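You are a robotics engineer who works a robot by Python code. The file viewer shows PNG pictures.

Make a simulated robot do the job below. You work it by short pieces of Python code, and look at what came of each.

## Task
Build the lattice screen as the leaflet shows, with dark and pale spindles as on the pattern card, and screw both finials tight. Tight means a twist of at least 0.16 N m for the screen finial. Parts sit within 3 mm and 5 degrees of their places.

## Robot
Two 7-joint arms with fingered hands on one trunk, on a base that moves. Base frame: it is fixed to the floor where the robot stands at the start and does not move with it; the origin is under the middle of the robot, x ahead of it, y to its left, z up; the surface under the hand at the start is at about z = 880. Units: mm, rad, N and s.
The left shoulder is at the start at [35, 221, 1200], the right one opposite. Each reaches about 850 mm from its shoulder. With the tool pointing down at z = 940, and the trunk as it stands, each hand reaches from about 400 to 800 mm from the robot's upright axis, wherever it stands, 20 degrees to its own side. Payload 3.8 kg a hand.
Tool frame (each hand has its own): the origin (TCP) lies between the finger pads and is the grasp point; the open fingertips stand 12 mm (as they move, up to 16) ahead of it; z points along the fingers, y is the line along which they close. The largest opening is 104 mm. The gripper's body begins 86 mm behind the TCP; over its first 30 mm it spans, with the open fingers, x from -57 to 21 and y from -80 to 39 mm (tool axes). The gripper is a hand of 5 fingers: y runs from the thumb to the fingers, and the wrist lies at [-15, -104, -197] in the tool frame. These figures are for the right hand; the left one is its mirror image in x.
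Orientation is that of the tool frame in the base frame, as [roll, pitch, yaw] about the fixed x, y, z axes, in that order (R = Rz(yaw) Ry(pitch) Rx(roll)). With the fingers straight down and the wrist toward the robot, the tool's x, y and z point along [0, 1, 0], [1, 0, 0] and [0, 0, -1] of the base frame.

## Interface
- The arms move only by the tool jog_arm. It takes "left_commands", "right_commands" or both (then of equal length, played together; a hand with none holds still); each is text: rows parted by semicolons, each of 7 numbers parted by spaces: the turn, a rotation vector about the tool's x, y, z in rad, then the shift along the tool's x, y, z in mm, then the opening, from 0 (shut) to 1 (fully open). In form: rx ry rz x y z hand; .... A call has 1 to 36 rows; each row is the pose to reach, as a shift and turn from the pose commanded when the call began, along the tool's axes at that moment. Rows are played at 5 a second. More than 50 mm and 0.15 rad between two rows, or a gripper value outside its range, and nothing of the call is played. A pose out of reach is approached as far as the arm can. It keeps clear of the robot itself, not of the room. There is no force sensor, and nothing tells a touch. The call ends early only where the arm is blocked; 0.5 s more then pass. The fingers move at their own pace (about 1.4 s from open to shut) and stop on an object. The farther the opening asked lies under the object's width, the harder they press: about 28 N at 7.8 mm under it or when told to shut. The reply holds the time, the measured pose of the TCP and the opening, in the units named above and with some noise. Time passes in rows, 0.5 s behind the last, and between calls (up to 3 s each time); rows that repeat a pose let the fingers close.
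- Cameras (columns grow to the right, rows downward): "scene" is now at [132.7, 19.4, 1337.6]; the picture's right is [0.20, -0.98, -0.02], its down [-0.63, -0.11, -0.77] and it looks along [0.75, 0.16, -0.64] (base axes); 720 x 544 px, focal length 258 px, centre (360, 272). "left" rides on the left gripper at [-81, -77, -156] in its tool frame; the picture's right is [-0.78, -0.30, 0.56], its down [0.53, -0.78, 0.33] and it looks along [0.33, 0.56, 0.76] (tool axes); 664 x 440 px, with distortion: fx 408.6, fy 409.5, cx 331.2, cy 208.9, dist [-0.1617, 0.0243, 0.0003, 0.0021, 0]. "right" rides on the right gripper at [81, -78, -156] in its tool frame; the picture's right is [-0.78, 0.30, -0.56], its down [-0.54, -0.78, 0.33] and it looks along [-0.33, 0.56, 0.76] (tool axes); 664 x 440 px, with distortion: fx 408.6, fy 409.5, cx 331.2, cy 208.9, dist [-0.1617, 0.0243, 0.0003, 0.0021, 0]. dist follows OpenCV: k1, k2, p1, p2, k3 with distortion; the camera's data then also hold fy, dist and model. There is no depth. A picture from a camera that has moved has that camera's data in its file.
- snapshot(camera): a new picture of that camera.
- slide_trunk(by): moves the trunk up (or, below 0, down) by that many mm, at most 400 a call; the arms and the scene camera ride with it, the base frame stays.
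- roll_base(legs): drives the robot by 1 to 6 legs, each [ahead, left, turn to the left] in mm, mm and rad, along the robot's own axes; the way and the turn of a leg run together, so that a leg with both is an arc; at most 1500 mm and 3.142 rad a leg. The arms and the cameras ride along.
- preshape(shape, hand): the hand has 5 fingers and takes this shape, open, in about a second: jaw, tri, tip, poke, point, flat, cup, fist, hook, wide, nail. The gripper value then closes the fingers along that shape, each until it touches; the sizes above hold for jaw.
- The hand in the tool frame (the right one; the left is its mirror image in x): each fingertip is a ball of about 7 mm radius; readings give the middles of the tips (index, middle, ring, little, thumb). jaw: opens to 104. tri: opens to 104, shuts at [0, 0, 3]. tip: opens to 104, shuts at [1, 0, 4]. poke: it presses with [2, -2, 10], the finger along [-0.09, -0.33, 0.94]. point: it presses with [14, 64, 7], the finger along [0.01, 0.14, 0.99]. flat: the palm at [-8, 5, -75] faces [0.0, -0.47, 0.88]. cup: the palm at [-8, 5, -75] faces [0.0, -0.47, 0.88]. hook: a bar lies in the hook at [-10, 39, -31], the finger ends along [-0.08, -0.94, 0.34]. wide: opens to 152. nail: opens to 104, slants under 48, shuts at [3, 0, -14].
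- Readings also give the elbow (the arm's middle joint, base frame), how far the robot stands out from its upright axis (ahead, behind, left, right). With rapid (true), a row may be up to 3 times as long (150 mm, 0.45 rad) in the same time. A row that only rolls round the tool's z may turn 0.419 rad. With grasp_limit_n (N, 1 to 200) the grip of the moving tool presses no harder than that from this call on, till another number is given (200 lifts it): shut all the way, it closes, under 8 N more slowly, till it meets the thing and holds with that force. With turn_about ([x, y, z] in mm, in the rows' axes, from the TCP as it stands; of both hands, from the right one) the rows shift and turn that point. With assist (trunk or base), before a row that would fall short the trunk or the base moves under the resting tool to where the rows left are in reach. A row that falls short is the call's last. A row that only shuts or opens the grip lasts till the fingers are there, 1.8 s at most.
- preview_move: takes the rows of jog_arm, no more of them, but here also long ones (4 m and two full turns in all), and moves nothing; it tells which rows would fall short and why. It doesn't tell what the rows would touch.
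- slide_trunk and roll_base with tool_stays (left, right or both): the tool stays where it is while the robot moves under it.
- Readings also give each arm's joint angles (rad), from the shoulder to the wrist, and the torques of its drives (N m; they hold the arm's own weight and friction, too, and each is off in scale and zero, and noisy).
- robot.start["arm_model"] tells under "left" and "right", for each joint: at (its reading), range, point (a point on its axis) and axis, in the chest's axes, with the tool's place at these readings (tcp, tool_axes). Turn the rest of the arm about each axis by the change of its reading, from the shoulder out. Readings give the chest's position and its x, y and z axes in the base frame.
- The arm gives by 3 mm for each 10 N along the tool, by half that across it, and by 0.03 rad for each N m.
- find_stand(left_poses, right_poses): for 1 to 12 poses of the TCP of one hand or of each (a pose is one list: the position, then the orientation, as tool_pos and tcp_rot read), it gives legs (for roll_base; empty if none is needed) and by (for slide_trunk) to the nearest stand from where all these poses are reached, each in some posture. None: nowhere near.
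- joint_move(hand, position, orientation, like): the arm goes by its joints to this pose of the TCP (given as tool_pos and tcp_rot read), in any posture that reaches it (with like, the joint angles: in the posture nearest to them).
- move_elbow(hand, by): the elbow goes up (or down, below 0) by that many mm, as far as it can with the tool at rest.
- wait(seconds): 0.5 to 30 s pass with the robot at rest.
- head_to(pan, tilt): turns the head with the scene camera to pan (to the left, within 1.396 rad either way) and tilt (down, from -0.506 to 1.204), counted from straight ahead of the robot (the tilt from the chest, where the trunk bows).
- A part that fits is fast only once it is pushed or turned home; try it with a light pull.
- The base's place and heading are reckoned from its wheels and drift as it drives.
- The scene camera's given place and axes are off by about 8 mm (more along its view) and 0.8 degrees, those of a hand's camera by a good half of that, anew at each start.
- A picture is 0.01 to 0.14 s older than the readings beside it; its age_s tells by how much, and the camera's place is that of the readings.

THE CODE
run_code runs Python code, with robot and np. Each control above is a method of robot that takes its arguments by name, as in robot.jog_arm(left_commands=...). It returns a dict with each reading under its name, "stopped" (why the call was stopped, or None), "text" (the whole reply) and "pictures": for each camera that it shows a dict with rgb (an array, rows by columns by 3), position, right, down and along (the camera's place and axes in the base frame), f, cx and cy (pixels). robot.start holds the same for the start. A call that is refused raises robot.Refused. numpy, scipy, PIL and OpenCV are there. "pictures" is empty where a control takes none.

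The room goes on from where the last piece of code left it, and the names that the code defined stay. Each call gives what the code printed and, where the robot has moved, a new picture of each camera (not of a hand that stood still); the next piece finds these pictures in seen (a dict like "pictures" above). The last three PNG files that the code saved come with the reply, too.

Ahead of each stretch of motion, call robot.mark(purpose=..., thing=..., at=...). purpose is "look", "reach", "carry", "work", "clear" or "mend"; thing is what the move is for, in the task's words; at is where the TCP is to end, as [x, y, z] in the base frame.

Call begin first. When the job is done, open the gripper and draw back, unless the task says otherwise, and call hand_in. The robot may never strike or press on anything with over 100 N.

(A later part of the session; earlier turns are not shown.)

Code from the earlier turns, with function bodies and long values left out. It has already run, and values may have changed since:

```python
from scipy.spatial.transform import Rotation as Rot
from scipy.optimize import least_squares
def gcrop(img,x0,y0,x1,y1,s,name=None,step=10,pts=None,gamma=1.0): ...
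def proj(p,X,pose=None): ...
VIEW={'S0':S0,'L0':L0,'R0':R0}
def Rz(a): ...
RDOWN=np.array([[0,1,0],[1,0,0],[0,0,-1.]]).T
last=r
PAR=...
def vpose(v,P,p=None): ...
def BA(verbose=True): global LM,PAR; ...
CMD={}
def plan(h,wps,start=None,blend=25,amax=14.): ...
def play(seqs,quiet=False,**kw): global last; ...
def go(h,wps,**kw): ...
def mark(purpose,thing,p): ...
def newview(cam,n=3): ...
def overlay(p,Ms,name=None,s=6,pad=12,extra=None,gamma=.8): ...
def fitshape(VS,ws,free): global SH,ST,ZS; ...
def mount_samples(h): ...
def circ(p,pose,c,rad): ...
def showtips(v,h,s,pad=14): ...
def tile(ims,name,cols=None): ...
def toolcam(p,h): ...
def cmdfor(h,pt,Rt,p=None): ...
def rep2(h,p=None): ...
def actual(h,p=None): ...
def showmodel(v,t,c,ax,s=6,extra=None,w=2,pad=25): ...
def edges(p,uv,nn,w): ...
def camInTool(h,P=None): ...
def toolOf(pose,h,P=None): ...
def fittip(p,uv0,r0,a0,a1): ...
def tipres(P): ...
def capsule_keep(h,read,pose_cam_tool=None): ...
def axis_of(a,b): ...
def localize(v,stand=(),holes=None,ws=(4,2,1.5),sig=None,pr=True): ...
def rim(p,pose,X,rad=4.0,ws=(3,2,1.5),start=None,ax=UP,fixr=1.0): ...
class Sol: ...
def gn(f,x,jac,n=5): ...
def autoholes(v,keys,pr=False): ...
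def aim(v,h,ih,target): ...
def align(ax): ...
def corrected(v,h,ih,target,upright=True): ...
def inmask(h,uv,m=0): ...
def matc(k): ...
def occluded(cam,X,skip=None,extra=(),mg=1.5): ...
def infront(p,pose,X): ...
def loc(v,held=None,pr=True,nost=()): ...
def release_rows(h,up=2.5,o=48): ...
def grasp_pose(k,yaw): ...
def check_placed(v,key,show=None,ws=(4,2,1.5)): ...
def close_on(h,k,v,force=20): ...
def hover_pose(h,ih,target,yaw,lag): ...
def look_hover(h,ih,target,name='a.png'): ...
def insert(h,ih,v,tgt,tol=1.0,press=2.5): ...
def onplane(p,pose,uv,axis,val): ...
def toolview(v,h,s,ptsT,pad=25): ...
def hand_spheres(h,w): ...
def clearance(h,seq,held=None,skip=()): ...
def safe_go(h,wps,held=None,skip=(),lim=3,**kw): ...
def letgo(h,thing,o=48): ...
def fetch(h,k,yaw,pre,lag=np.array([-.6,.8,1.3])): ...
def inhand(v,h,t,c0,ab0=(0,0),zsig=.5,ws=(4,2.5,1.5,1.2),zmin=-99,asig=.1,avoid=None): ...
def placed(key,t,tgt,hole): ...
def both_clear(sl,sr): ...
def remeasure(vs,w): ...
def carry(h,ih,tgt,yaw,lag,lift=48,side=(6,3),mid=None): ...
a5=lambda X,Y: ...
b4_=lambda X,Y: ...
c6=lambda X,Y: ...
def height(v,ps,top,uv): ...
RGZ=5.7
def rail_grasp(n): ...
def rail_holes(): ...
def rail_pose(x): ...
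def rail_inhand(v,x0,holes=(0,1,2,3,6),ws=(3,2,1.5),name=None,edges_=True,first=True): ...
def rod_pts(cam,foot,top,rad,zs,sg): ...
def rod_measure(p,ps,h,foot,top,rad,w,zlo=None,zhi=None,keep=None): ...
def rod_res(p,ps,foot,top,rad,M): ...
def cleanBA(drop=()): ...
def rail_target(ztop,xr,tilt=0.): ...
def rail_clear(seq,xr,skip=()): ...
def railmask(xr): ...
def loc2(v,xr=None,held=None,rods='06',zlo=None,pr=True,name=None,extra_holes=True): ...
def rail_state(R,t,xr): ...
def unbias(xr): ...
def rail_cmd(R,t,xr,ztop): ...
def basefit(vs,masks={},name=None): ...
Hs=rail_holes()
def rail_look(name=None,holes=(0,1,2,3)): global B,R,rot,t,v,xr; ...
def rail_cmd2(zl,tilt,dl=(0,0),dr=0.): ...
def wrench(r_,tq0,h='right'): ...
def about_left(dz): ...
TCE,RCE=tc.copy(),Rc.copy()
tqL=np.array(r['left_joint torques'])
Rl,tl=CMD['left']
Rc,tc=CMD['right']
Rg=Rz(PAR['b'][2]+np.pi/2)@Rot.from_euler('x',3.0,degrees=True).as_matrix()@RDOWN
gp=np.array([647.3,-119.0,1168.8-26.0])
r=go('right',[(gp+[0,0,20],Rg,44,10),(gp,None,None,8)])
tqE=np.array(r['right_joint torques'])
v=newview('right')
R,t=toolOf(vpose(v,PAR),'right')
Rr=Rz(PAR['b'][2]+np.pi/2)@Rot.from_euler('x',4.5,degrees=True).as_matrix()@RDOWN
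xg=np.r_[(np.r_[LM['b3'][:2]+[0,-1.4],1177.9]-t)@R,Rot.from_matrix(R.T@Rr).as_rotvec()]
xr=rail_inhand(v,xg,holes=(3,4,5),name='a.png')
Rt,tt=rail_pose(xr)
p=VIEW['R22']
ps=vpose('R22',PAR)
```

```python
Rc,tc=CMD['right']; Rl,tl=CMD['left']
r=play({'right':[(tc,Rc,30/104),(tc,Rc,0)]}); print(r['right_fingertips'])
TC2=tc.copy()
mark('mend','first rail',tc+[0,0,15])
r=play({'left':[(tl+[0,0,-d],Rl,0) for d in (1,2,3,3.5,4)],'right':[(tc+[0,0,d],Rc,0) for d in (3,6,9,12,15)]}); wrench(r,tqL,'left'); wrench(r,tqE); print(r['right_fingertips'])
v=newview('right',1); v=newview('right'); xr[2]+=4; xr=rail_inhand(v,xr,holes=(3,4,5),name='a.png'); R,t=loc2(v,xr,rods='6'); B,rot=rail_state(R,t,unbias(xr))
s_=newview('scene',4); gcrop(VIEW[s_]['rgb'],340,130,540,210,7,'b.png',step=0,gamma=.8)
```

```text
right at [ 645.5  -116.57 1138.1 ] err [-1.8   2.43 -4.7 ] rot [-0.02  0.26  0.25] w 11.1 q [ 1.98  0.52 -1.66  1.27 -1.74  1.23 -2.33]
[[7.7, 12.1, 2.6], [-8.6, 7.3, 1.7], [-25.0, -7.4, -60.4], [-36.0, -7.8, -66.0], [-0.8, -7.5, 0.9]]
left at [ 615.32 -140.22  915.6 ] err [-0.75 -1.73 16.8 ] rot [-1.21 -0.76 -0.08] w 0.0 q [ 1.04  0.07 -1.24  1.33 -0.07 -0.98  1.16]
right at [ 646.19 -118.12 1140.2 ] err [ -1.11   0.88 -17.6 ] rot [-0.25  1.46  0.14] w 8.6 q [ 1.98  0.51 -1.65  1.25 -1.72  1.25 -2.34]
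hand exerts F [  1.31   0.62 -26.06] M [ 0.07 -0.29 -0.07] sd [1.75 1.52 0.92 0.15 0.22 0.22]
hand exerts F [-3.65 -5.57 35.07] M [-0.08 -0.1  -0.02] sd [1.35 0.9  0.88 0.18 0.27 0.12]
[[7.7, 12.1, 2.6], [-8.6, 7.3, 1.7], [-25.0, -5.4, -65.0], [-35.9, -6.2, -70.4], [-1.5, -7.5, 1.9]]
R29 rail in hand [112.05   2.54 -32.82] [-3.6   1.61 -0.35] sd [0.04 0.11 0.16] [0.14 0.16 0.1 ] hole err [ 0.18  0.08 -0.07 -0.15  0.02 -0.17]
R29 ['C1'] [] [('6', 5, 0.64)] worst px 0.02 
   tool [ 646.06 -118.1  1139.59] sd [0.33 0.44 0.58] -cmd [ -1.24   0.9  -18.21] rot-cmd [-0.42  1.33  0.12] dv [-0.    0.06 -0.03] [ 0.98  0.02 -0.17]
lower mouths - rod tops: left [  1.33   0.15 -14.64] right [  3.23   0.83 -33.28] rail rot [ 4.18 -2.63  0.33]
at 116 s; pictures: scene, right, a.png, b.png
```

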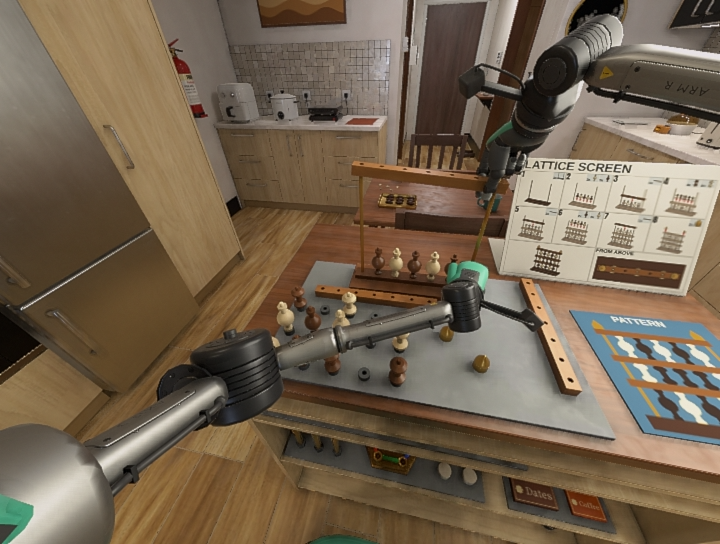

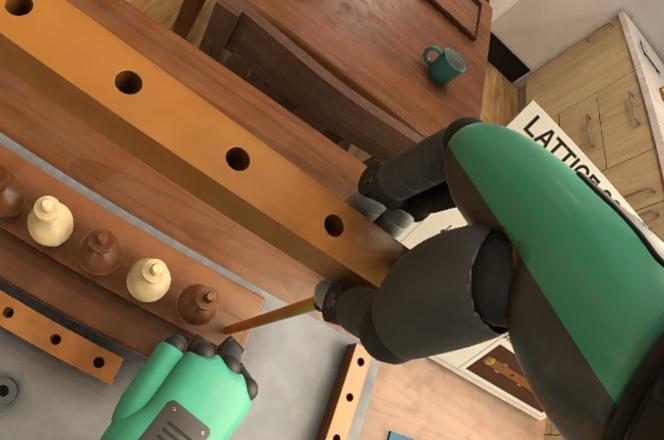

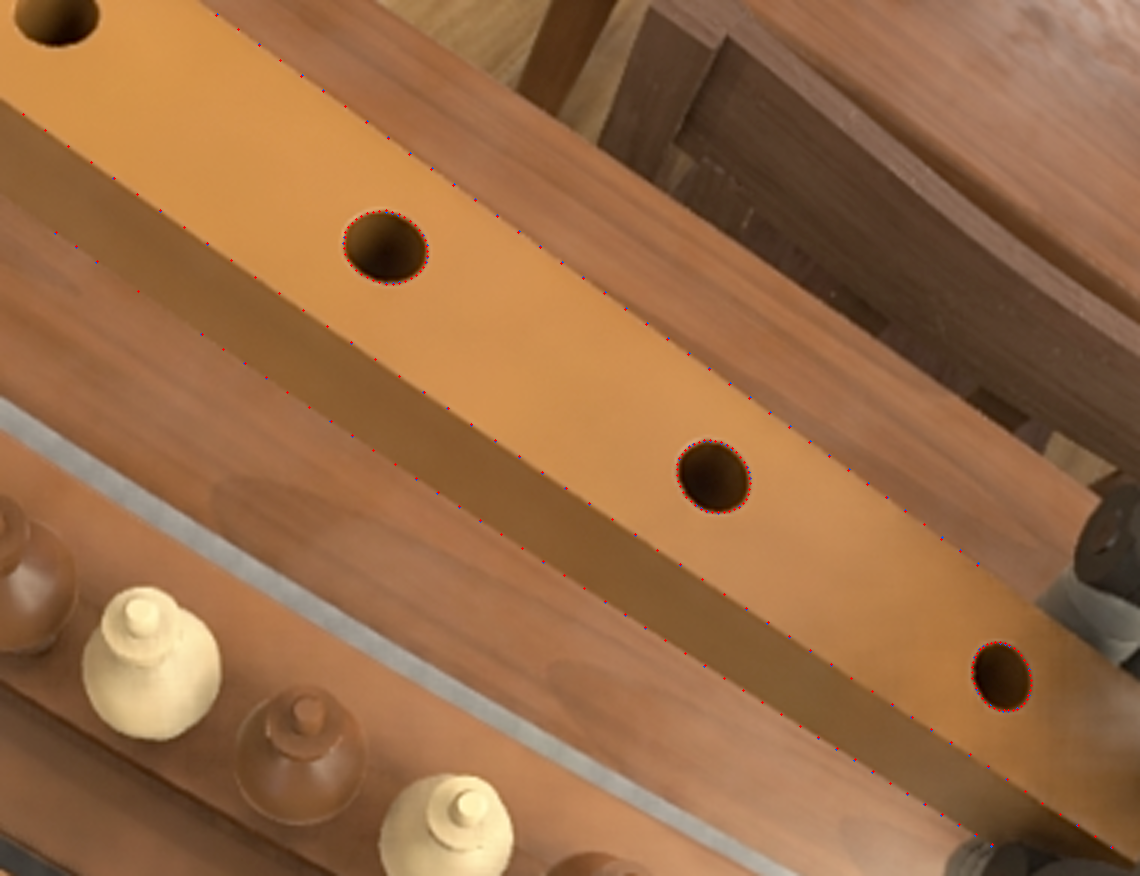

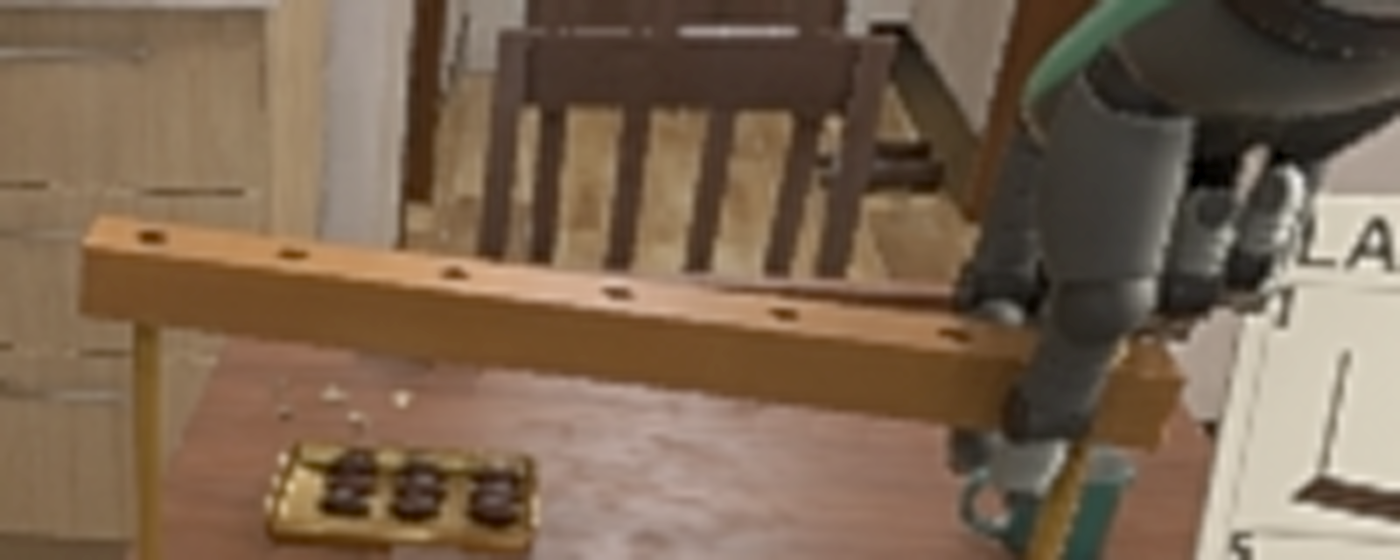

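```python
import linecache, inspect
names=[k for k in linecache.cache.keys() if k.startswith('code')]
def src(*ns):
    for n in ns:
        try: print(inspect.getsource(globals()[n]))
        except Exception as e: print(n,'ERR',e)
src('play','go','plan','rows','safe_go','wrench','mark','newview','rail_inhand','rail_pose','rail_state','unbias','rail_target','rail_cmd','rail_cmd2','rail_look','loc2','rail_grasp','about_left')
```

```text
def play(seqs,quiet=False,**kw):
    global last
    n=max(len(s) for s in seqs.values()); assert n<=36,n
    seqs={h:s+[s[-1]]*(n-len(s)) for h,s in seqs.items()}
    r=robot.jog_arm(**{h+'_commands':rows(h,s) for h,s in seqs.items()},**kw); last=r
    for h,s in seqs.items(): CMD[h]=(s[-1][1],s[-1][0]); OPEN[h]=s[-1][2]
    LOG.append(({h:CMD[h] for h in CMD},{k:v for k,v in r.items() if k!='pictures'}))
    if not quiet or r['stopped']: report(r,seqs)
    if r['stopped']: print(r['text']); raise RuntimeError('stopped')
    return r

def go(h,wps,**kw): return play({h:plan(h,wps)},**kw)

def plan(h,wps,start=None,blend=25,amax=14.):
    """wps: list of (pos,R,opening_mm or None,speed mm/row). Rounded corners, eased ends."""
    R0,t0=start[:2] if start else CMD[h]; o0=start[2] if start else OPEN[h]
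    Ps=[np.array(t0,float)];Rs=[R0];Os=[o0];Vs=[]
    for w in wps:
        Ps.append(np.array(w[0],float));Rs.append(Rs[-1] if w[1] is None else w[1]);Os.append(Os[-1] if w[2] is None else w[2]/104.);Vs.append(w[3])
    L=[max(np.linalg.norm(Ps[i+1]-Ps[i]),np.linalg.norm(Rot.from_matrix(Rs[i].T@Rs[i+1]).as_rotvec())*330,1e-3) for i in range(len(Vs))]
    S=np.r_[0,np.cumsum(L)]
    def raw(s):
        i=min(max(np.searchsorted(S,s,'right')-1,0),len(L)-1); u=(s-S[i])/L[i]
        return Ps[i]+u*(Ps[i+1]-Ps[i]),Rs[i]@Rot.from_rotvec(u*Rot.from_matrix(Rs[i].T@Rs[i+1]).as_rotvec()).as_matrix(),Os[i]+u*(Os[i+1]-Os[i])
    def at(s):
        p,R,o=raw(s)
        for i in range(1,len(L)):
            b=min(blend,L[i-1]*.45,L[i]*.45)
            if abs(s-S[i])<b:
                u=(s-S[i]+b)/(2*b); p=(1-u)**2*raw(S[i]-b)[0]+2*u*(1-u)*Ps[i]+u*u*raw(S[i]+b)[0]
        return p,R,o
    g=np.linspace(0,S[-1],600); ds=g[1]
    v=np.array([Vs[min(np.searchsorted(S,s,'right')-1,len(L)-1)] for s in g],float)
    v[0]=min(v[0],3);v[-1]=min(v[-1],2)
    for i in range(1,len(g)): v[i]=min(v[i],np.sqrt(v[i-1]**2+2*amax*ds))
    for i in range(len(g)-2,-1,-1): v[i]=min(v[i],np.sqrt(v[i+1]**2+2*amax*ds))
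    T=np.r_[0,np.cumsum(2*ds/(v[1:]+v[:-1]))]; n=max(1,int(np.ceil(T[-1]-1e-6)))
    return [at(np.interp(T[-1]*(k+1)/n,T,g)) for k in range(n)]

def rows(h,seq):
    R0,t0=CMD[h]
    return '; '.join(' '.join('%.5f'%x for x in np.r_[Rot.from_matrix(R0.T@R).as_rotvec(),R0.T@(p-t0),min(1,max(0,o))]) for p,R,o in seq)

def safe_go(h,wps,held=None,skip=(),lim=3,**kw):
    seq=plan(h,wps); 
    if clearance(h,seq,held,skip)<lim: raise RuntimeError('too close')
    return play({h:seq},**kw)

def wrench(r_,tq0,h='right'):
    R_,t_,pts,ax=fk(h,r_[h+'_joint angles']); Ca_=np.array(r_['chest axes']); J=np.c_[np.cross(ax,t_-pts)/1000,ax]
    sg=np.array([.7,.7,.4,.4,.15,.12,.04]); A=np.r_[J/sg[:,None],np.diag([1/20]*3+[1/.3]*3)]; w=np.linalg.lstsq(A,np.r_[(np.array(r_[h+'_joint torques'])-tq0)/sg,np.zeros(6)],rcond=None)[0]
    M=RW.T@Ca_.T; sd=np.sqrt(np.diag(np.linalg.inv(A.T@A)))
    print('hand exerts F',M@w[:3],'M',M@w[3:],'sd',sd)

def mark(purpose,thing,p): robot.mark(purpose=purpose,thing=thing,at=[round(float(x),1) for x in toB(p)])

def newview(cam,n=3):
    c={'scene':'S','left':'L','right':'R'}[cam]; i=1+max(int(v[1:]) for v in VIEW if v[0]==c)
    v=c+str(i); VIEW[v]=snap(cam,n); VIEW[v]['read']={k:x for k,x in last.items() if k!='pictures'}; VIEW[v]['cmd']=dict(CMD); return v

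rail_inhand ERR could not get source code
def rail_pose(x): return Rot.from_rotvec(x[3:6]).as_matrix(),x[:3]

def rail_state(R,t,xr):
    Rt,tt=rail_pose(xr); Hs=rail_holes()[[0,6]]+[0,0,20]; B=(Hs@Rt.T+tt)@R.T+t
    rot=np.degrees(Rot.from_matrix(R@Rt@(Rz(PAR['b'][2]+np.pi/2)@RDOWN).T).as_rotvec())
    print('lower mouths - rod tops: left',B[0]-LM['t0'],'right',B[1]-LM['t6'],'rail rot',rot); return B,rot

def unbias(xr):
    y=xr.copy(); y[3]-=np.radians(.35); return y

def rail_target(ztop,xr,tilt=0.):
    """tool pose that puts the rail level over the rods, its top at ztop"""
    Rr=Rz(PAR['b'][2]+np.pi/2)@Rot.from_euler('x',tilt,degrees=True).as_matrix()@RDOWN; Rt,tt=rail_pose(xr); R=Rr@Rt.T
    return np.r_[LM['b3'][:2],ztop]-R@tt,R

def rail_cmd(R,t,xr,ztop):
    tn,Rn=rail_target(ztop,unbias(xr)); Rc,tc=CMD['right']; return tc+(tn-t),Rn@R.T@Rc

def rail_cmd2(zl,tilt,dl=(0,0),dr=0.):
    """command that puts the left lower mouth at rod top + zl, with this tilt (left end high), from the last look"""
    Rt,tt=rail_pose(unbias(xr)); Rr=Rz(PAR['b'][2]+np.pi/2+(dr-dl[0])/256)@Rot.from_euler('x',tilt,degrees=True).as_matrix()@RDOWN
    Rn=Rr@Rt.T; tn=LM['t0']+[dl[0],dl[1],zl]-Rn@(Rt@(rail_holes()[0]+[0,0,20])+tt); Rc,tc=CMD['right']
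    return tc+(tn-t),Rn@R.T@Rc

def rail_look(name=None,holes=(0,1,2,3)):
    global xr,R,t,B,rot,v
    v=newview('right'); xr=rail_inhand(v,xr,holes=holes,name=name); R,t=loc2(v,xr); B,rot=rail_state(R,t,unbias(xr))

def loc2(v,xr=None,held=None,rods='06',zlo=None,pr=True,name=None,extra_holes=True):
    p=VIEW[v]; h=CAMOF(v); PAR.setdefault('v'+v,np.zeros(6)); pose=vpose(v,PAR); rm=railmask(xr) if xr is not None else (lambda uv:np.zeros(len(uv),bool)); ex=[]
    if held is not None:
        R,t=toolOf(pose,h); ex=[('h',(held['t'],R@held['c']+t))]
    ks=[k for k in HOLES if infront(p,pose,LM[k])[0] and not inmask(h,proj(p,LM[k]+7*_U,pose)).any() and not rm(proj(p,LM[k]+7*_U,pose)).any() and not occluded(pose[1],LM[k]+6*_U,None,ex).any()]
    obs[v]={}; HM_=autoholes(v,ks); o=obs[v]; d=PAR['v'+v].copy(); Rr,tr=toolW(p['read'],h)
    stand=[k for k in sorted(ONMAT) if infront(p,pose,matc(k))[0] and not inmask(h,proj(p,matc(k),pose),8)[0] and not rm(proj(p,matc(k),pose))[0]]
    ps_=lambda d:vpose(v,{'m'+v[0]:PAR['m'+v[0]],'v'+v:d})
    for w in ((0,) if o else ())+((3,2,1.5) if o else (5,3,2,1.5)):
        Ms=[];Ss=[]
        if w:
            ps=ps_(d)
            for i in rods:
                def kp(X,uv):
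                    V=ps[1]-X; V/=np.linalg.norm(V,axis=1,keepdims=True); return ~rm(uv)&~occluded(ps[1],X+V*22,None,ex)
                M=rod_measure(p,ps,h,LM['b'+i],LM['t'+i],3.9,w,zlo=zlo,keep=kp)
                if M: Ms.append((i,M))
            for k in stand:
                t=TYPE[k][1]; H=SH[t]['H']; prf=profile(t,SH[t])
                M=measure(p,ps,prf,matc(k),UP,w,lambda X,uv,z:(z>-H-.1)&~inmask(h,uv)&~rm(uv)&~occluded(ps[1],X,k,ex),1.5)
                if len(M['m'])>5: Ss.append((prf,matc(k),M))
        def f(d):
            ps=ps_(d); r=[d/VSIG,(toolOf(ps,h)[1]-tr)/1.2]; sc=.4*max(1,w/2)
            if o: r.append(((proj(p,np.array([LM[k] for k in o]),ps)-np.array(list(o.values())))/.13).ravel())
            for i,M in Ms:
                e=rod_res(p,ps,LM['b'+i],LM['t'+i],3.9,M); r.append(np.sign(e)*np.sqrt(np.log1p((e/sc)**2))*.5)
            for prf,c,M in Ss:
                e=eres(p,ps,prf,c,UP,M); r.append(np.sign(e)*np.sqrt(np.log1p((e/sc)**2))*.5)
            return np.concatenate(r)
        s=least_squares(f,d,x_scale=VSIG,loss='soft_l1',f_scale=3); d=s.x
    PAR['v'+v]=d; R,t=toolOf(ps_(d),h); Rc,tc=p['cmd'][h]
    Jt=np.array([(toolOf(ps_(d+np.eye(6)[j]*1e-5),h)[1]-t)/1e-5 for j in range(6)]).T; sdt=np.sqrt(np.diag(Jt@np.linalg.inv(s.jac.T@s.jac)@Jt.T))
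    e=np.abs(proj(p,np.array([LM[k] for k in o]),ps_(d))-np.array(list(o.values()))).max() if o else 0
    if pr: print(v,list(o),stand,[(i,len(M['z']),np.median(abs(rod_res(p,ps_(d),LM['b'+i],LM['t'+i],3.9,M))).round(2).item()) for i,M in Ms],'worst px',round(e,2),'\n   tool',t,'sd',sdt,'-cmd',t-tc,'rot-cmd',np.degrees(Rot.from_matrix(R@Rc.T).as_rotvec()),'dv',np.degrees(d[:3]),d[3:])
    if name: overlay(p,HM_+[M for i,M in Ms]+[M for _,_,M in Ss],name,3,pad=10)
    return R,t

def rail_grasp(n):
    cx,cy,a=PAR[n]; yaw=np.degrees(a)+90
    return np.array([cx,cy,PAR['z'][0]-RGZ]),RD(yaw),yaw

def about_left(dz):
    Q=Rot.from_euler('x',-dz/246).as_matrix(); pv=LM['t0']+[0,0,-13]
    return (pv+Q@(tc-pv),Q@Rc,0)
at 116 s; pictures: none, as the robot has not moved
```

```python
from PIL import Image
for c,n in (('scene','a'),('right','b'),('left','c')):
    r_=robot.snapshot(camera=c); Image.fromarray(r_['pictures'][c]['rgb']).resize((r_['pictures'][c]['rgb'].shape[1]*2,r_['pictures'][c]['rgb'].shape[0]*2),Image.LANCZOS).save(n+'.png')
print(r_['text'])
```

```text
taken
at 116 s; pictures: a.png, b.png, c.png
```

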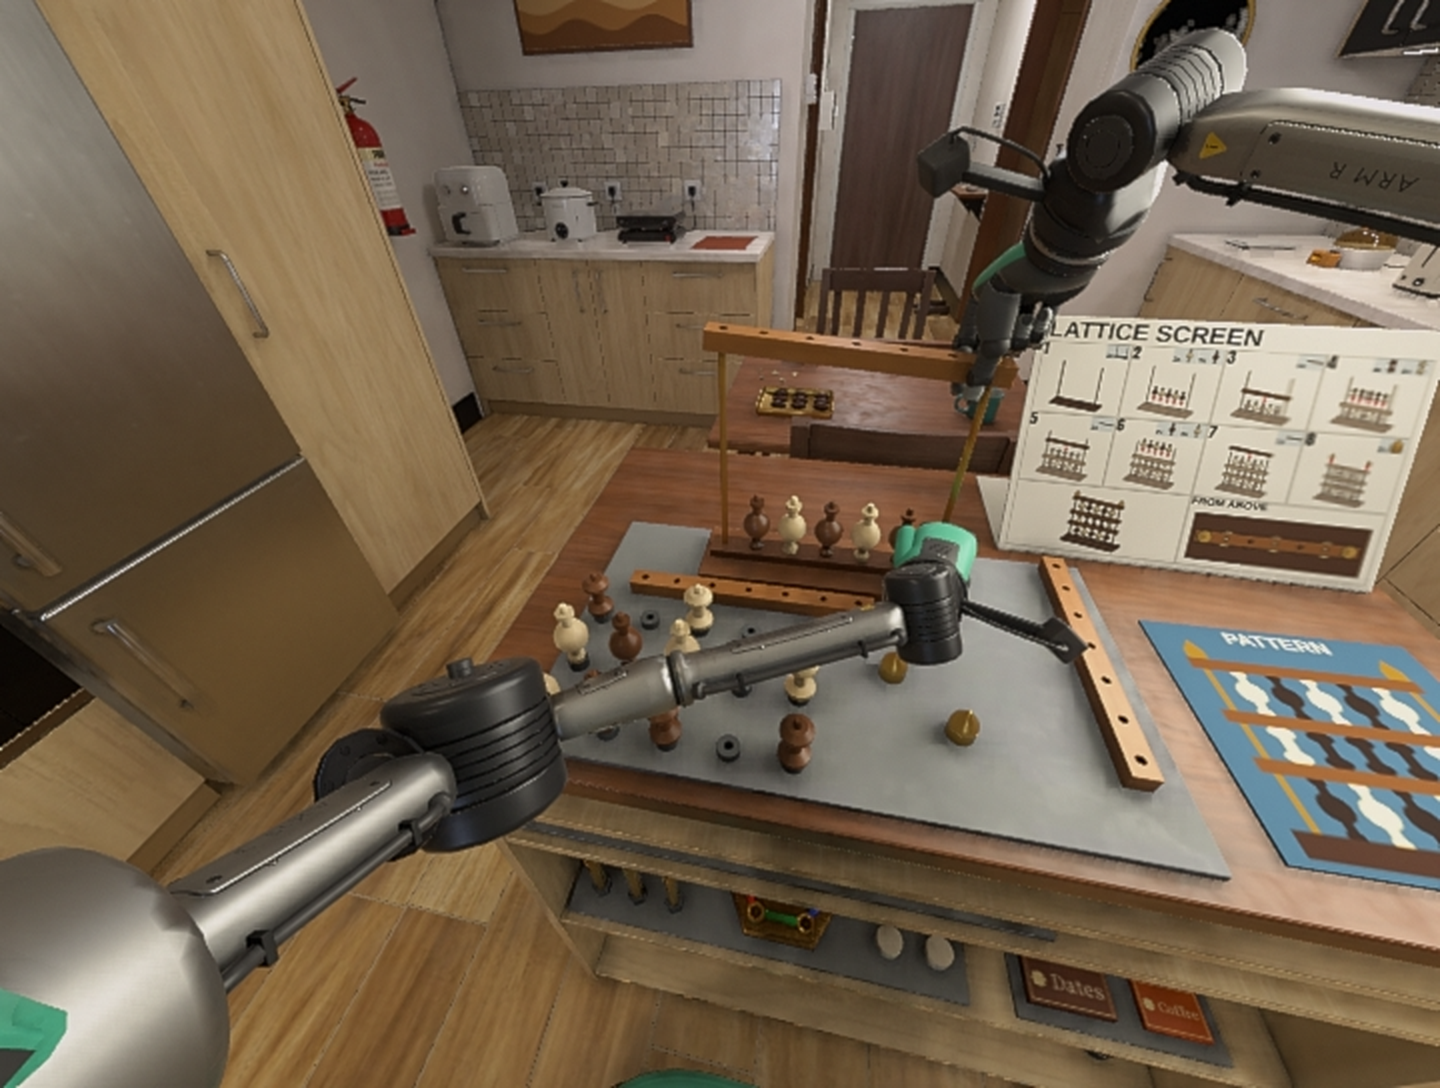

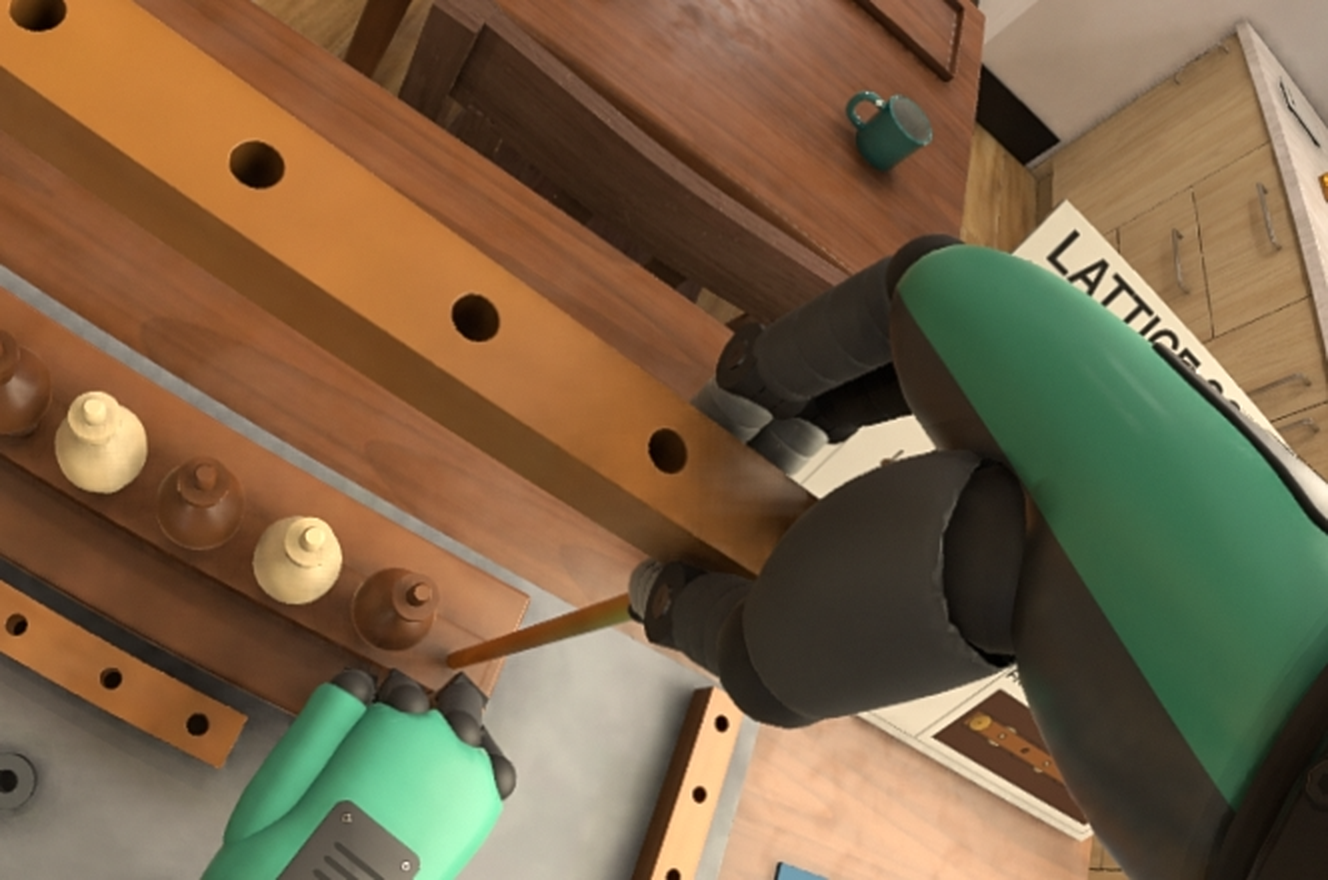

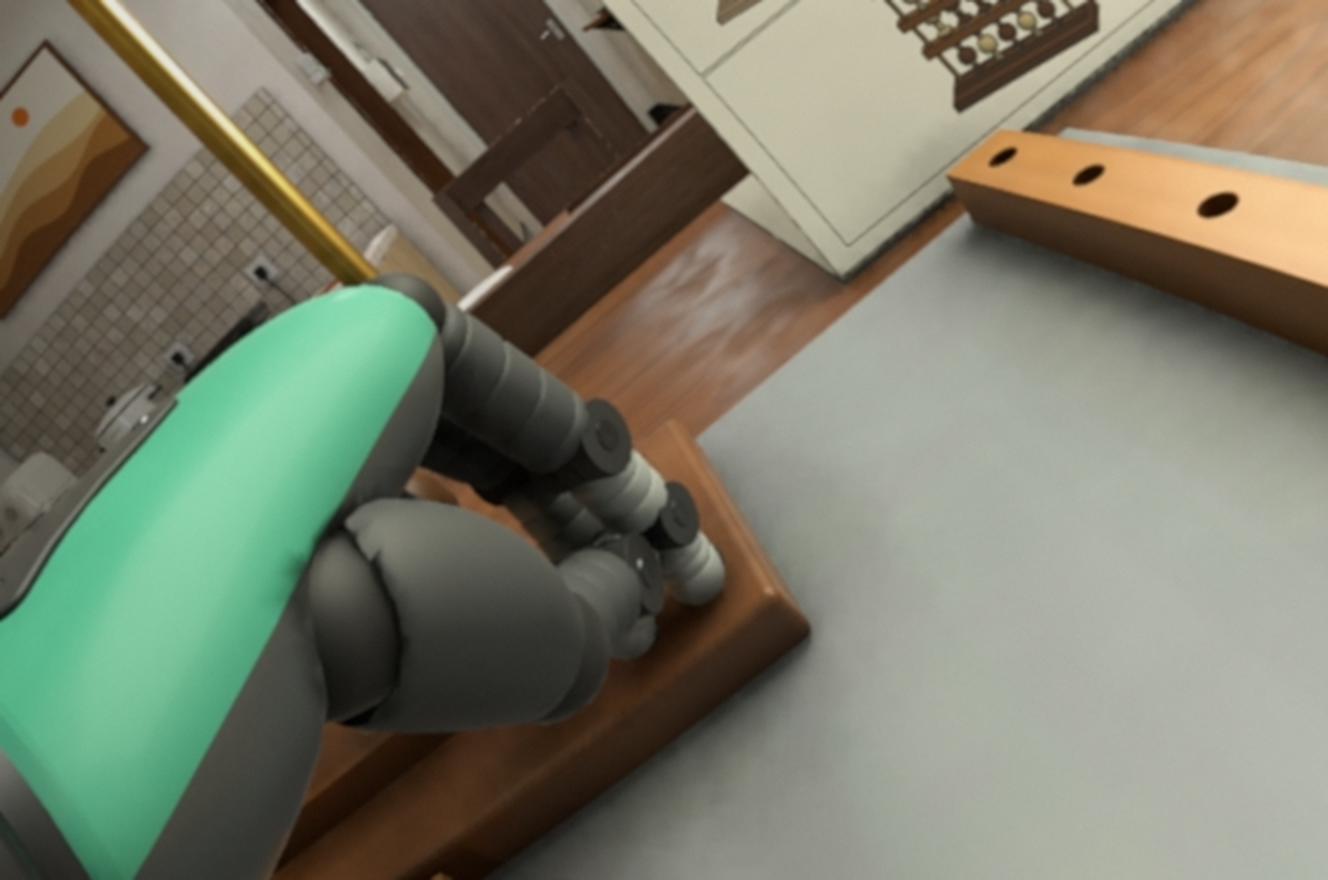

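```python
v=newview('right'); xr=rail_inhand(v,xr,holes=(3,4,5),name='a.png'); R,t=loc2(v,xr,rods='6'); B,rot=rail_state(R,t,unbias(xr))
print('xr',xr[:3],np.degrees(xr[3:])); Rt,tt=rail_pose(xr); print('hole6 top in tool',Rt@rail_holes()[6]+tt)
print(last['right_fingertips']); print(last['text'])
wrench(last,tqE); wrench(last,tqL,'left')
print([k for k in VIEW][-14:])
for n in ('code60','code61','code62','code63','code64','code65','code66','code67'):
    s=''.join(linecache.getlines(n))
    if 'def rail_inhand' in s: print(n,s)
```

```text
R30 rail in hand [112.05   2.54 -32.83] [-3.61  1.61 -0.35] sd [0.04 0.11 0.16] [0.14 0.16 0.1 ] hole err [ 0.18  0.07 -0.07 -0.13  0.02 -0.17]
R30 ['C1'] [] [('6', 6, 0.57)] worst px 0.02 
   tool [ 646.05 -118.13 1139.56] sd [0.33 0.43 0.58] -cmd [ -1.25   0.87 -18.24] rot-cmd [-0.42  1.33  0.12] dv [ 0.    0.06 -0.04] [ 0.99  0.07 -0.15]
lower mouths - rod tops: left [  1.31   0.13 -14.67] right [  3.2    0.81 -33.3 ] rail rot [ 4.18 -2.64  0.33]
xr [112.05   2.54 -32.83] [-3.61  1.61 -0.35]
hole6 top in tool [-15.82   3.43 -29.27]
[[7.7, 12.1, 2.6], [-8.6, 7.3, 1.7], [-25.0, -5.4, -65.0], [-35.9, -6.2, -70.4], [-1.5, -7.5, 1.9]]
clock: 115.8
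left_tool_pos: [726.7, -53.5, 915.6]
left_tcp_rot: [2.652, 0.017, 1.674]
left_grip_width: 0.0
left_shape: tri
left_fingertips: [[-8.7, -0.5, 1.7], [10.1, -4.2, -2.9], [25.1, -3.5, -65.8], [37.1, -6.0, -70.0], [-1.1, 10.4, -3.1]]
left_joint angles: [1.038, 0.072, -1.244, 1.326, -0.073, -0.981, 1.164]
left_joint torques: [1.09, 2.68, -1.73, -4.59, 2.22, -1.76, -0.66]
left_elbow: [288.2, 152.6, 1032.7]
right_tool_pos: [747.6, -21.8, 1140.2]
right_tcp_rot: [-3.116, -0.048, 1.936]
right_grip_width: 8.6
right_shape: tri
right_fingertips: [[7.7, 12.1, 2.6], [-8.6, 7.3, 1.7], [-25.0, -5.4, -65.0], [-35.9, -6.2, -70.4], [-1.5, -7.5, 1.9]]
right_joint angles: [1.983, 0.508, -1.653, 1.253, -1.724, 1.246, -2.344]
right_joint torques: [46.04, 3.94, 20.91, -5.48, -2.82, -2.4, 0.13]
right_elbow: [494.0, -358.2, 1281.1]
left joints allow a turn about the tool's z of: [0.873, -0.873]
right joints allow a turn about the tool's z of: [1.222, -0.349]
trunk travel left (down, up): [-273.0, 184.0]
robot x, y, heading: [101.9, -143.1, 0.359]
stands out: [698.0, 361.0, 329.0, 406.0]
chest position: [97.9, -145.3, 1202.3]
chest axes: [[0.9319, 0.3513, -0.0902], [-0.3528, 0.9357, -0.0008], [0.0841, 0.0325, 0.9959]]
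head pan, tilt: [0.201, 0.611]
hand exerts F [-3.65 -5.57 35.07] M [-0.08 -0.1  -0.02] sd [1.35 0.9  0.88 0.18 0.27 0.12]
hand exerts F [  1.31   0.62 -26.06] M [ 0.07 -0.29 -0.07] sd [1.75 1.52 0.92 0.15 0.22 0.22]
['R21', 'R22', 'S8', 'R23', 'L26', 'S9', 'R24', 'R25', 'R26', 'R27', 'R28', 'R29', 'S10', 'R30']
at 116 s; pictures: a.png
```

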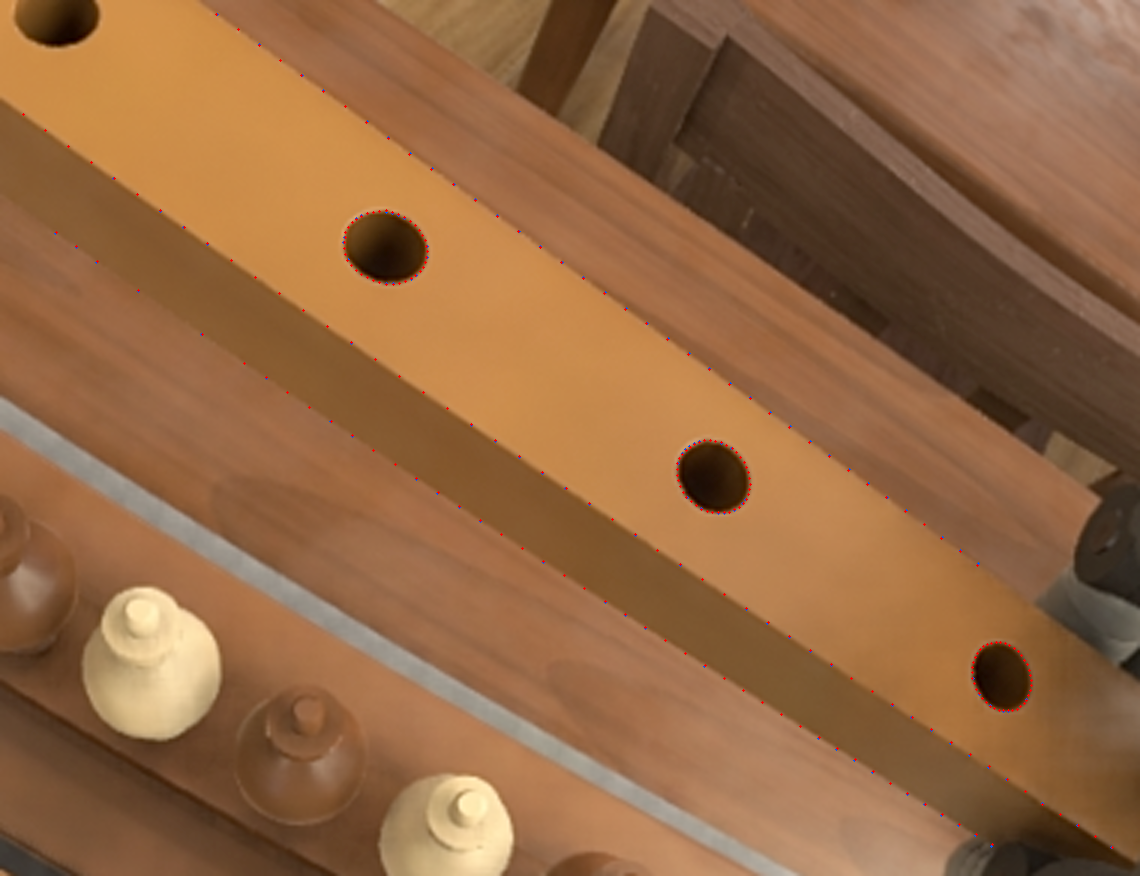

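```python
print(RGZ)
Rc,tc=CMD['right']
Rr=Rz(PAR['b'][2]+np.pi/2)@Rot.from_euler('xy',[4.2,0],degrees=True).as_matrix()@RDOWN
Rg=Rot.from_euler('y',-2.0,degrees=True).as_matrix()@Rot.from_euler('x',4.2,degrees=True).as_matrix()@Rz(PAR['b'][2]+np.pi/2)@RDOWN
print('old convention check',np.degrees(Rot.from_matrix(Rr@(Rz(PAR['b'][2]+np.pi/2)@RDOWN).T).as_rotvec()),np.degrees(Rot.from_matrix(Rc@(Rz(PAR['b'][2]+np.pi/2)@RDOWN).T).as_rotvec()),np.degrees(Rot.from_matrix(Rg@(Rz(PAR['b'][2]+np.pi/2)@RDOWN).T).as_rotvec()))
print(np.degrees(PAR['b'][2]),RDOWN,LM['b3'],LM['t0'],LM['t6'])
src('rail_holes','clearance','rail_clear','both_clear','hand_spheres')
```

```text
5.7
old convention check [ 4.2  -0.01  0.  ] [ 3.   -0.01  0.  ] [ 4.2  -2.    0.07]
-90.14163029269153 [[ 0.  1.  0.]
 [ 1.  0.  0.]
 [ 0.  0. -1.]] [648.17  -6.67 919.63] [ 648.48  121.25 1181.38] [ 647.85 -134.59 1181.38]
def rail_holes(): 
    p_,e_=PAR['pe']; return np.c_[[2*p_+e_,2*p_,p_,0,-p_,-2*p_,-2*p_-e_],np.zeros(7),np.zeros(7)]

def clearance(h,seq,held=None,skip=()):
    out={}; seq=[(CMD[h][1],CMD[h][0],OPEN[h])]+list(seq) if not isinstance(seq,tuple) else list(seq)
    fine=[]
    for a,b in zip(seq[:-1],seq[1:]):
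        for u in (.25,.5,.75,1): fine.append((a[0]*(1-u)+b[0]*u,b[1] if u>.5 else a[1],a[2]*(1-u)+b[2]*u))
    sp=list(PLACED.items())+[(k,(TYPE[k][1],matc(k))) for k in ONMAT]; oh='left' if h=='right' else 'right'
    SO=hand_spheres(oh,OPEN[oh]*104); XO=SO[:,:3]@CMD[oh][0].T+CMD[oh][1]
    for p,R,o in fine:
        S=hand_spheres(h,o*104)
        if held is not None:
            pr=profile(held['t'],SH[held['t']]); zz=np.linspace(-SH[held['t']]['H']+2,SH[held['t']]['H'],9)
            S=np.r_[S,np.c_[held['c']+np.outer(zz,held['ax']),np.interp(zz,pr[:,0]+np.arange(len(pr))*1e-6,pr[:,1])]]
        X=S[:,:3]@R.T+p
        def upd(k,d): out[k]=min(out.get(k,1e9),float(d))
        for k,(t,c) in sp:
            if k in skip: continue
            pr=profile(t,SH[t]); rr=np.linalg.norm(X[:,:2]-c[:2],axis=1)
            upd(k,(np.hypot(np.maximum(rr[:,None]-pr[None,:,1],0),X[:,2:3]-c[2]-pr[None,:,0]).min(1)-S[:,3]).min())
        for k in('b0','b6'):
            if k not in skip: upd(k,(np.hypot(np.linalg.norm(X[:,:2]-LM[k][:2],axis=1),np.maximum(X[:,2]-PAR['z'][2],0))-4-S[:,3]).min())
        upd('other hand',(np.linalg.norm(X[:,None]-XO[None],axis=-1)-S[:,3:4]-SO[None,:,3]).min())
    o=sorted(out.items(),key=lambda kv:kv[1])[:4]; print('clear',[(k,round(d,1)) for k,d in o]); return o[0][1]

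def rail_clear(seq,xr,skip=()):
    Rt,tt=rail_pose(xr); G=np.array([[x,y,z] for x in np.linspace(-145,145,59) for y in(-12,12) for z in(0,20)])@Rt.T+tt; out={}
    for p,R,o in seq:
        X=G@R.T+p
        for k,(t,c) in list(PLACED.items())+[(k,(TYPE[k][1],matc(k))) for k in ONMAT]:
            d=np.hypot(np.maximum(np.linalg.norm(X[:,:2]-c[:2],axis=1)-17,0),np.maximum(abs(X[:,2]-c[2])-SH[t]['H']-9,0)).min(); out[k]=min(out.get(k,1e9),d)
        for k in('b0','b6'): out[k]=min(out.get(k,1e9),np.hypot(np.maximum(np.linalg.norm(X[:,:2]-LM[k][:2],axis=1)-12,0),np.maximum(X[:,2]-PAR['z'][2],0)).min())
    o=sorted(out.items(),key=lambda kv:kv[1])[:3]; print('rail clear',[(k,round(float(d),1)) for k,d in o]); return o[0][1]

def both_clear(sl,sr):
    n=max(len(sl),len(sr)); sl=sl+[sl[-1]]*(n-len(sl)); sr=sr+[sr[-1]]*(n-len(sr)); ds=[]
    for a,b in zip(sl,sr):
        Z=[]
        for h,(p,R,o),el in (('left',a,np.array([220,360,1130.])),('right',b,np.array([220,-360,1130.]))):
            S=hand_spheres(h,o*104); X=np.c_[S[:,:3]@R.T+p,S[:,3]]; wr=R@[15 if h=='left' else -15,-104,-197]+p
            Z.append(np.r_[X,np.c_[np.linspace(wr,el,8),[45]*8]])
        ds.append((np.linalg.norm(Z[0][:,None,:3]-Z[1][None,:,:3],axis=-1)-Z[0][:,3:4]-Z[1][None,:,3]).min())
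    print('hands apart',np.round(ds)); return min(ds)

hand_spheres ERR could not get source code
at 116 s; pictures: none, as the robot has not moved
```

```python
Rc,tc=CMD['right']
gp=np.array([647.4,-8.0,1178.1-RGZ-.5])
mark('mend','first rail',gp)
r=play({'right':[(tc+[0,0,-d],Rc,0) for d in (5,11,16,17)]+[(tc+[0,0,-17],Rc,46/104)]},quiet=True)
r=go('right',[(np.array([647.4,-113,1164.]),None,None,18),(gp,Rg,44,30)],blend=12) if False else play({'right':plan('right',[(np.array([647.4,-113,1165.]),None,None,18),(gp,Rg,44,30)],blend=10)})
tqE=np.array(r['right_joint torques']); print(tqE,r['right_fingertips']); wrench(r,tqL,'left')
v=newview('right'); R,t=toolOf(vpose(v,PAR),'right')
Rr=Rot.from_euler('y',-2.6,degrees=True).as_matrix()@Rot.from_euler('x',4.2,degrees=True).as_matrix()@Rz(PAR['b'][2]+np.pi/2)@RDOWN
xg=np.r_[(np.array([647.,-7.8,1178.1])-t)@R,Rot.from_matrix(R.T@Rr).as_rotvec()]
xr=rail_inhand(v,xg,holes=(1,2,3),name='a.png'); R,t=loc2(v,xr,name='b.png'); B,rot=rail_state(R,t,unbias(xr))
```

```text
right at [ 646.46   -8.32 1171.  ] err [-0.94 -0.32 -0.9 ] rot [-0.25 -0.1   0.08] w 44.2 q [ 2.01  0.23 -1.63  1.09 -1.76  1.26 -2.22]
[22.66  1.79  8.65 -1.84 -0.76 -0.63  0.06] [[9.6, 28.7, 4.1], [-8.8, 28.5, 3.7], [-24.7, -7.4, -56.2], [-36.2, -7.6, -61.6], [-0.6, -30.6, 3.5]]
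hand exerts F [ -4.18   1.97 -23.67] M [ 0.06 -0.35 -0.06] sd [1.76 1.52 0.92 0.15 0.22 0.22]
R31 rail in hand [ 1.08  2.95 -6.36] [ 0.42  0.57 -0.31] sd [0.04 0.07 0.13] [0.16 0.11 0.06] hole err [ 0.08 -0.06  0.03 -0.13  0.   -0.18]
R31 ['C0'] [] [('0', 136, 0.18), ('6', 14, 0.88)] worst px 0.01 
   tool [ 646.35   -8.61 1171.44] sd [0.26 0.25 0.42] -cmd [-1.05 -0.61 -0.46] rot-cmd [-0.23 -0.33  0.1 ] dv [-0.02  0.06 -0.04] [0.37 0.6  0.02]
lower mouths - rod tops: left [  0.31  -0.12 -13.21] right [  2.99   0.69 -33.43] rail rot [ 4.54 -2.26  0.51]
at 120 s; pictures: scene, right, a.png, b.png
```

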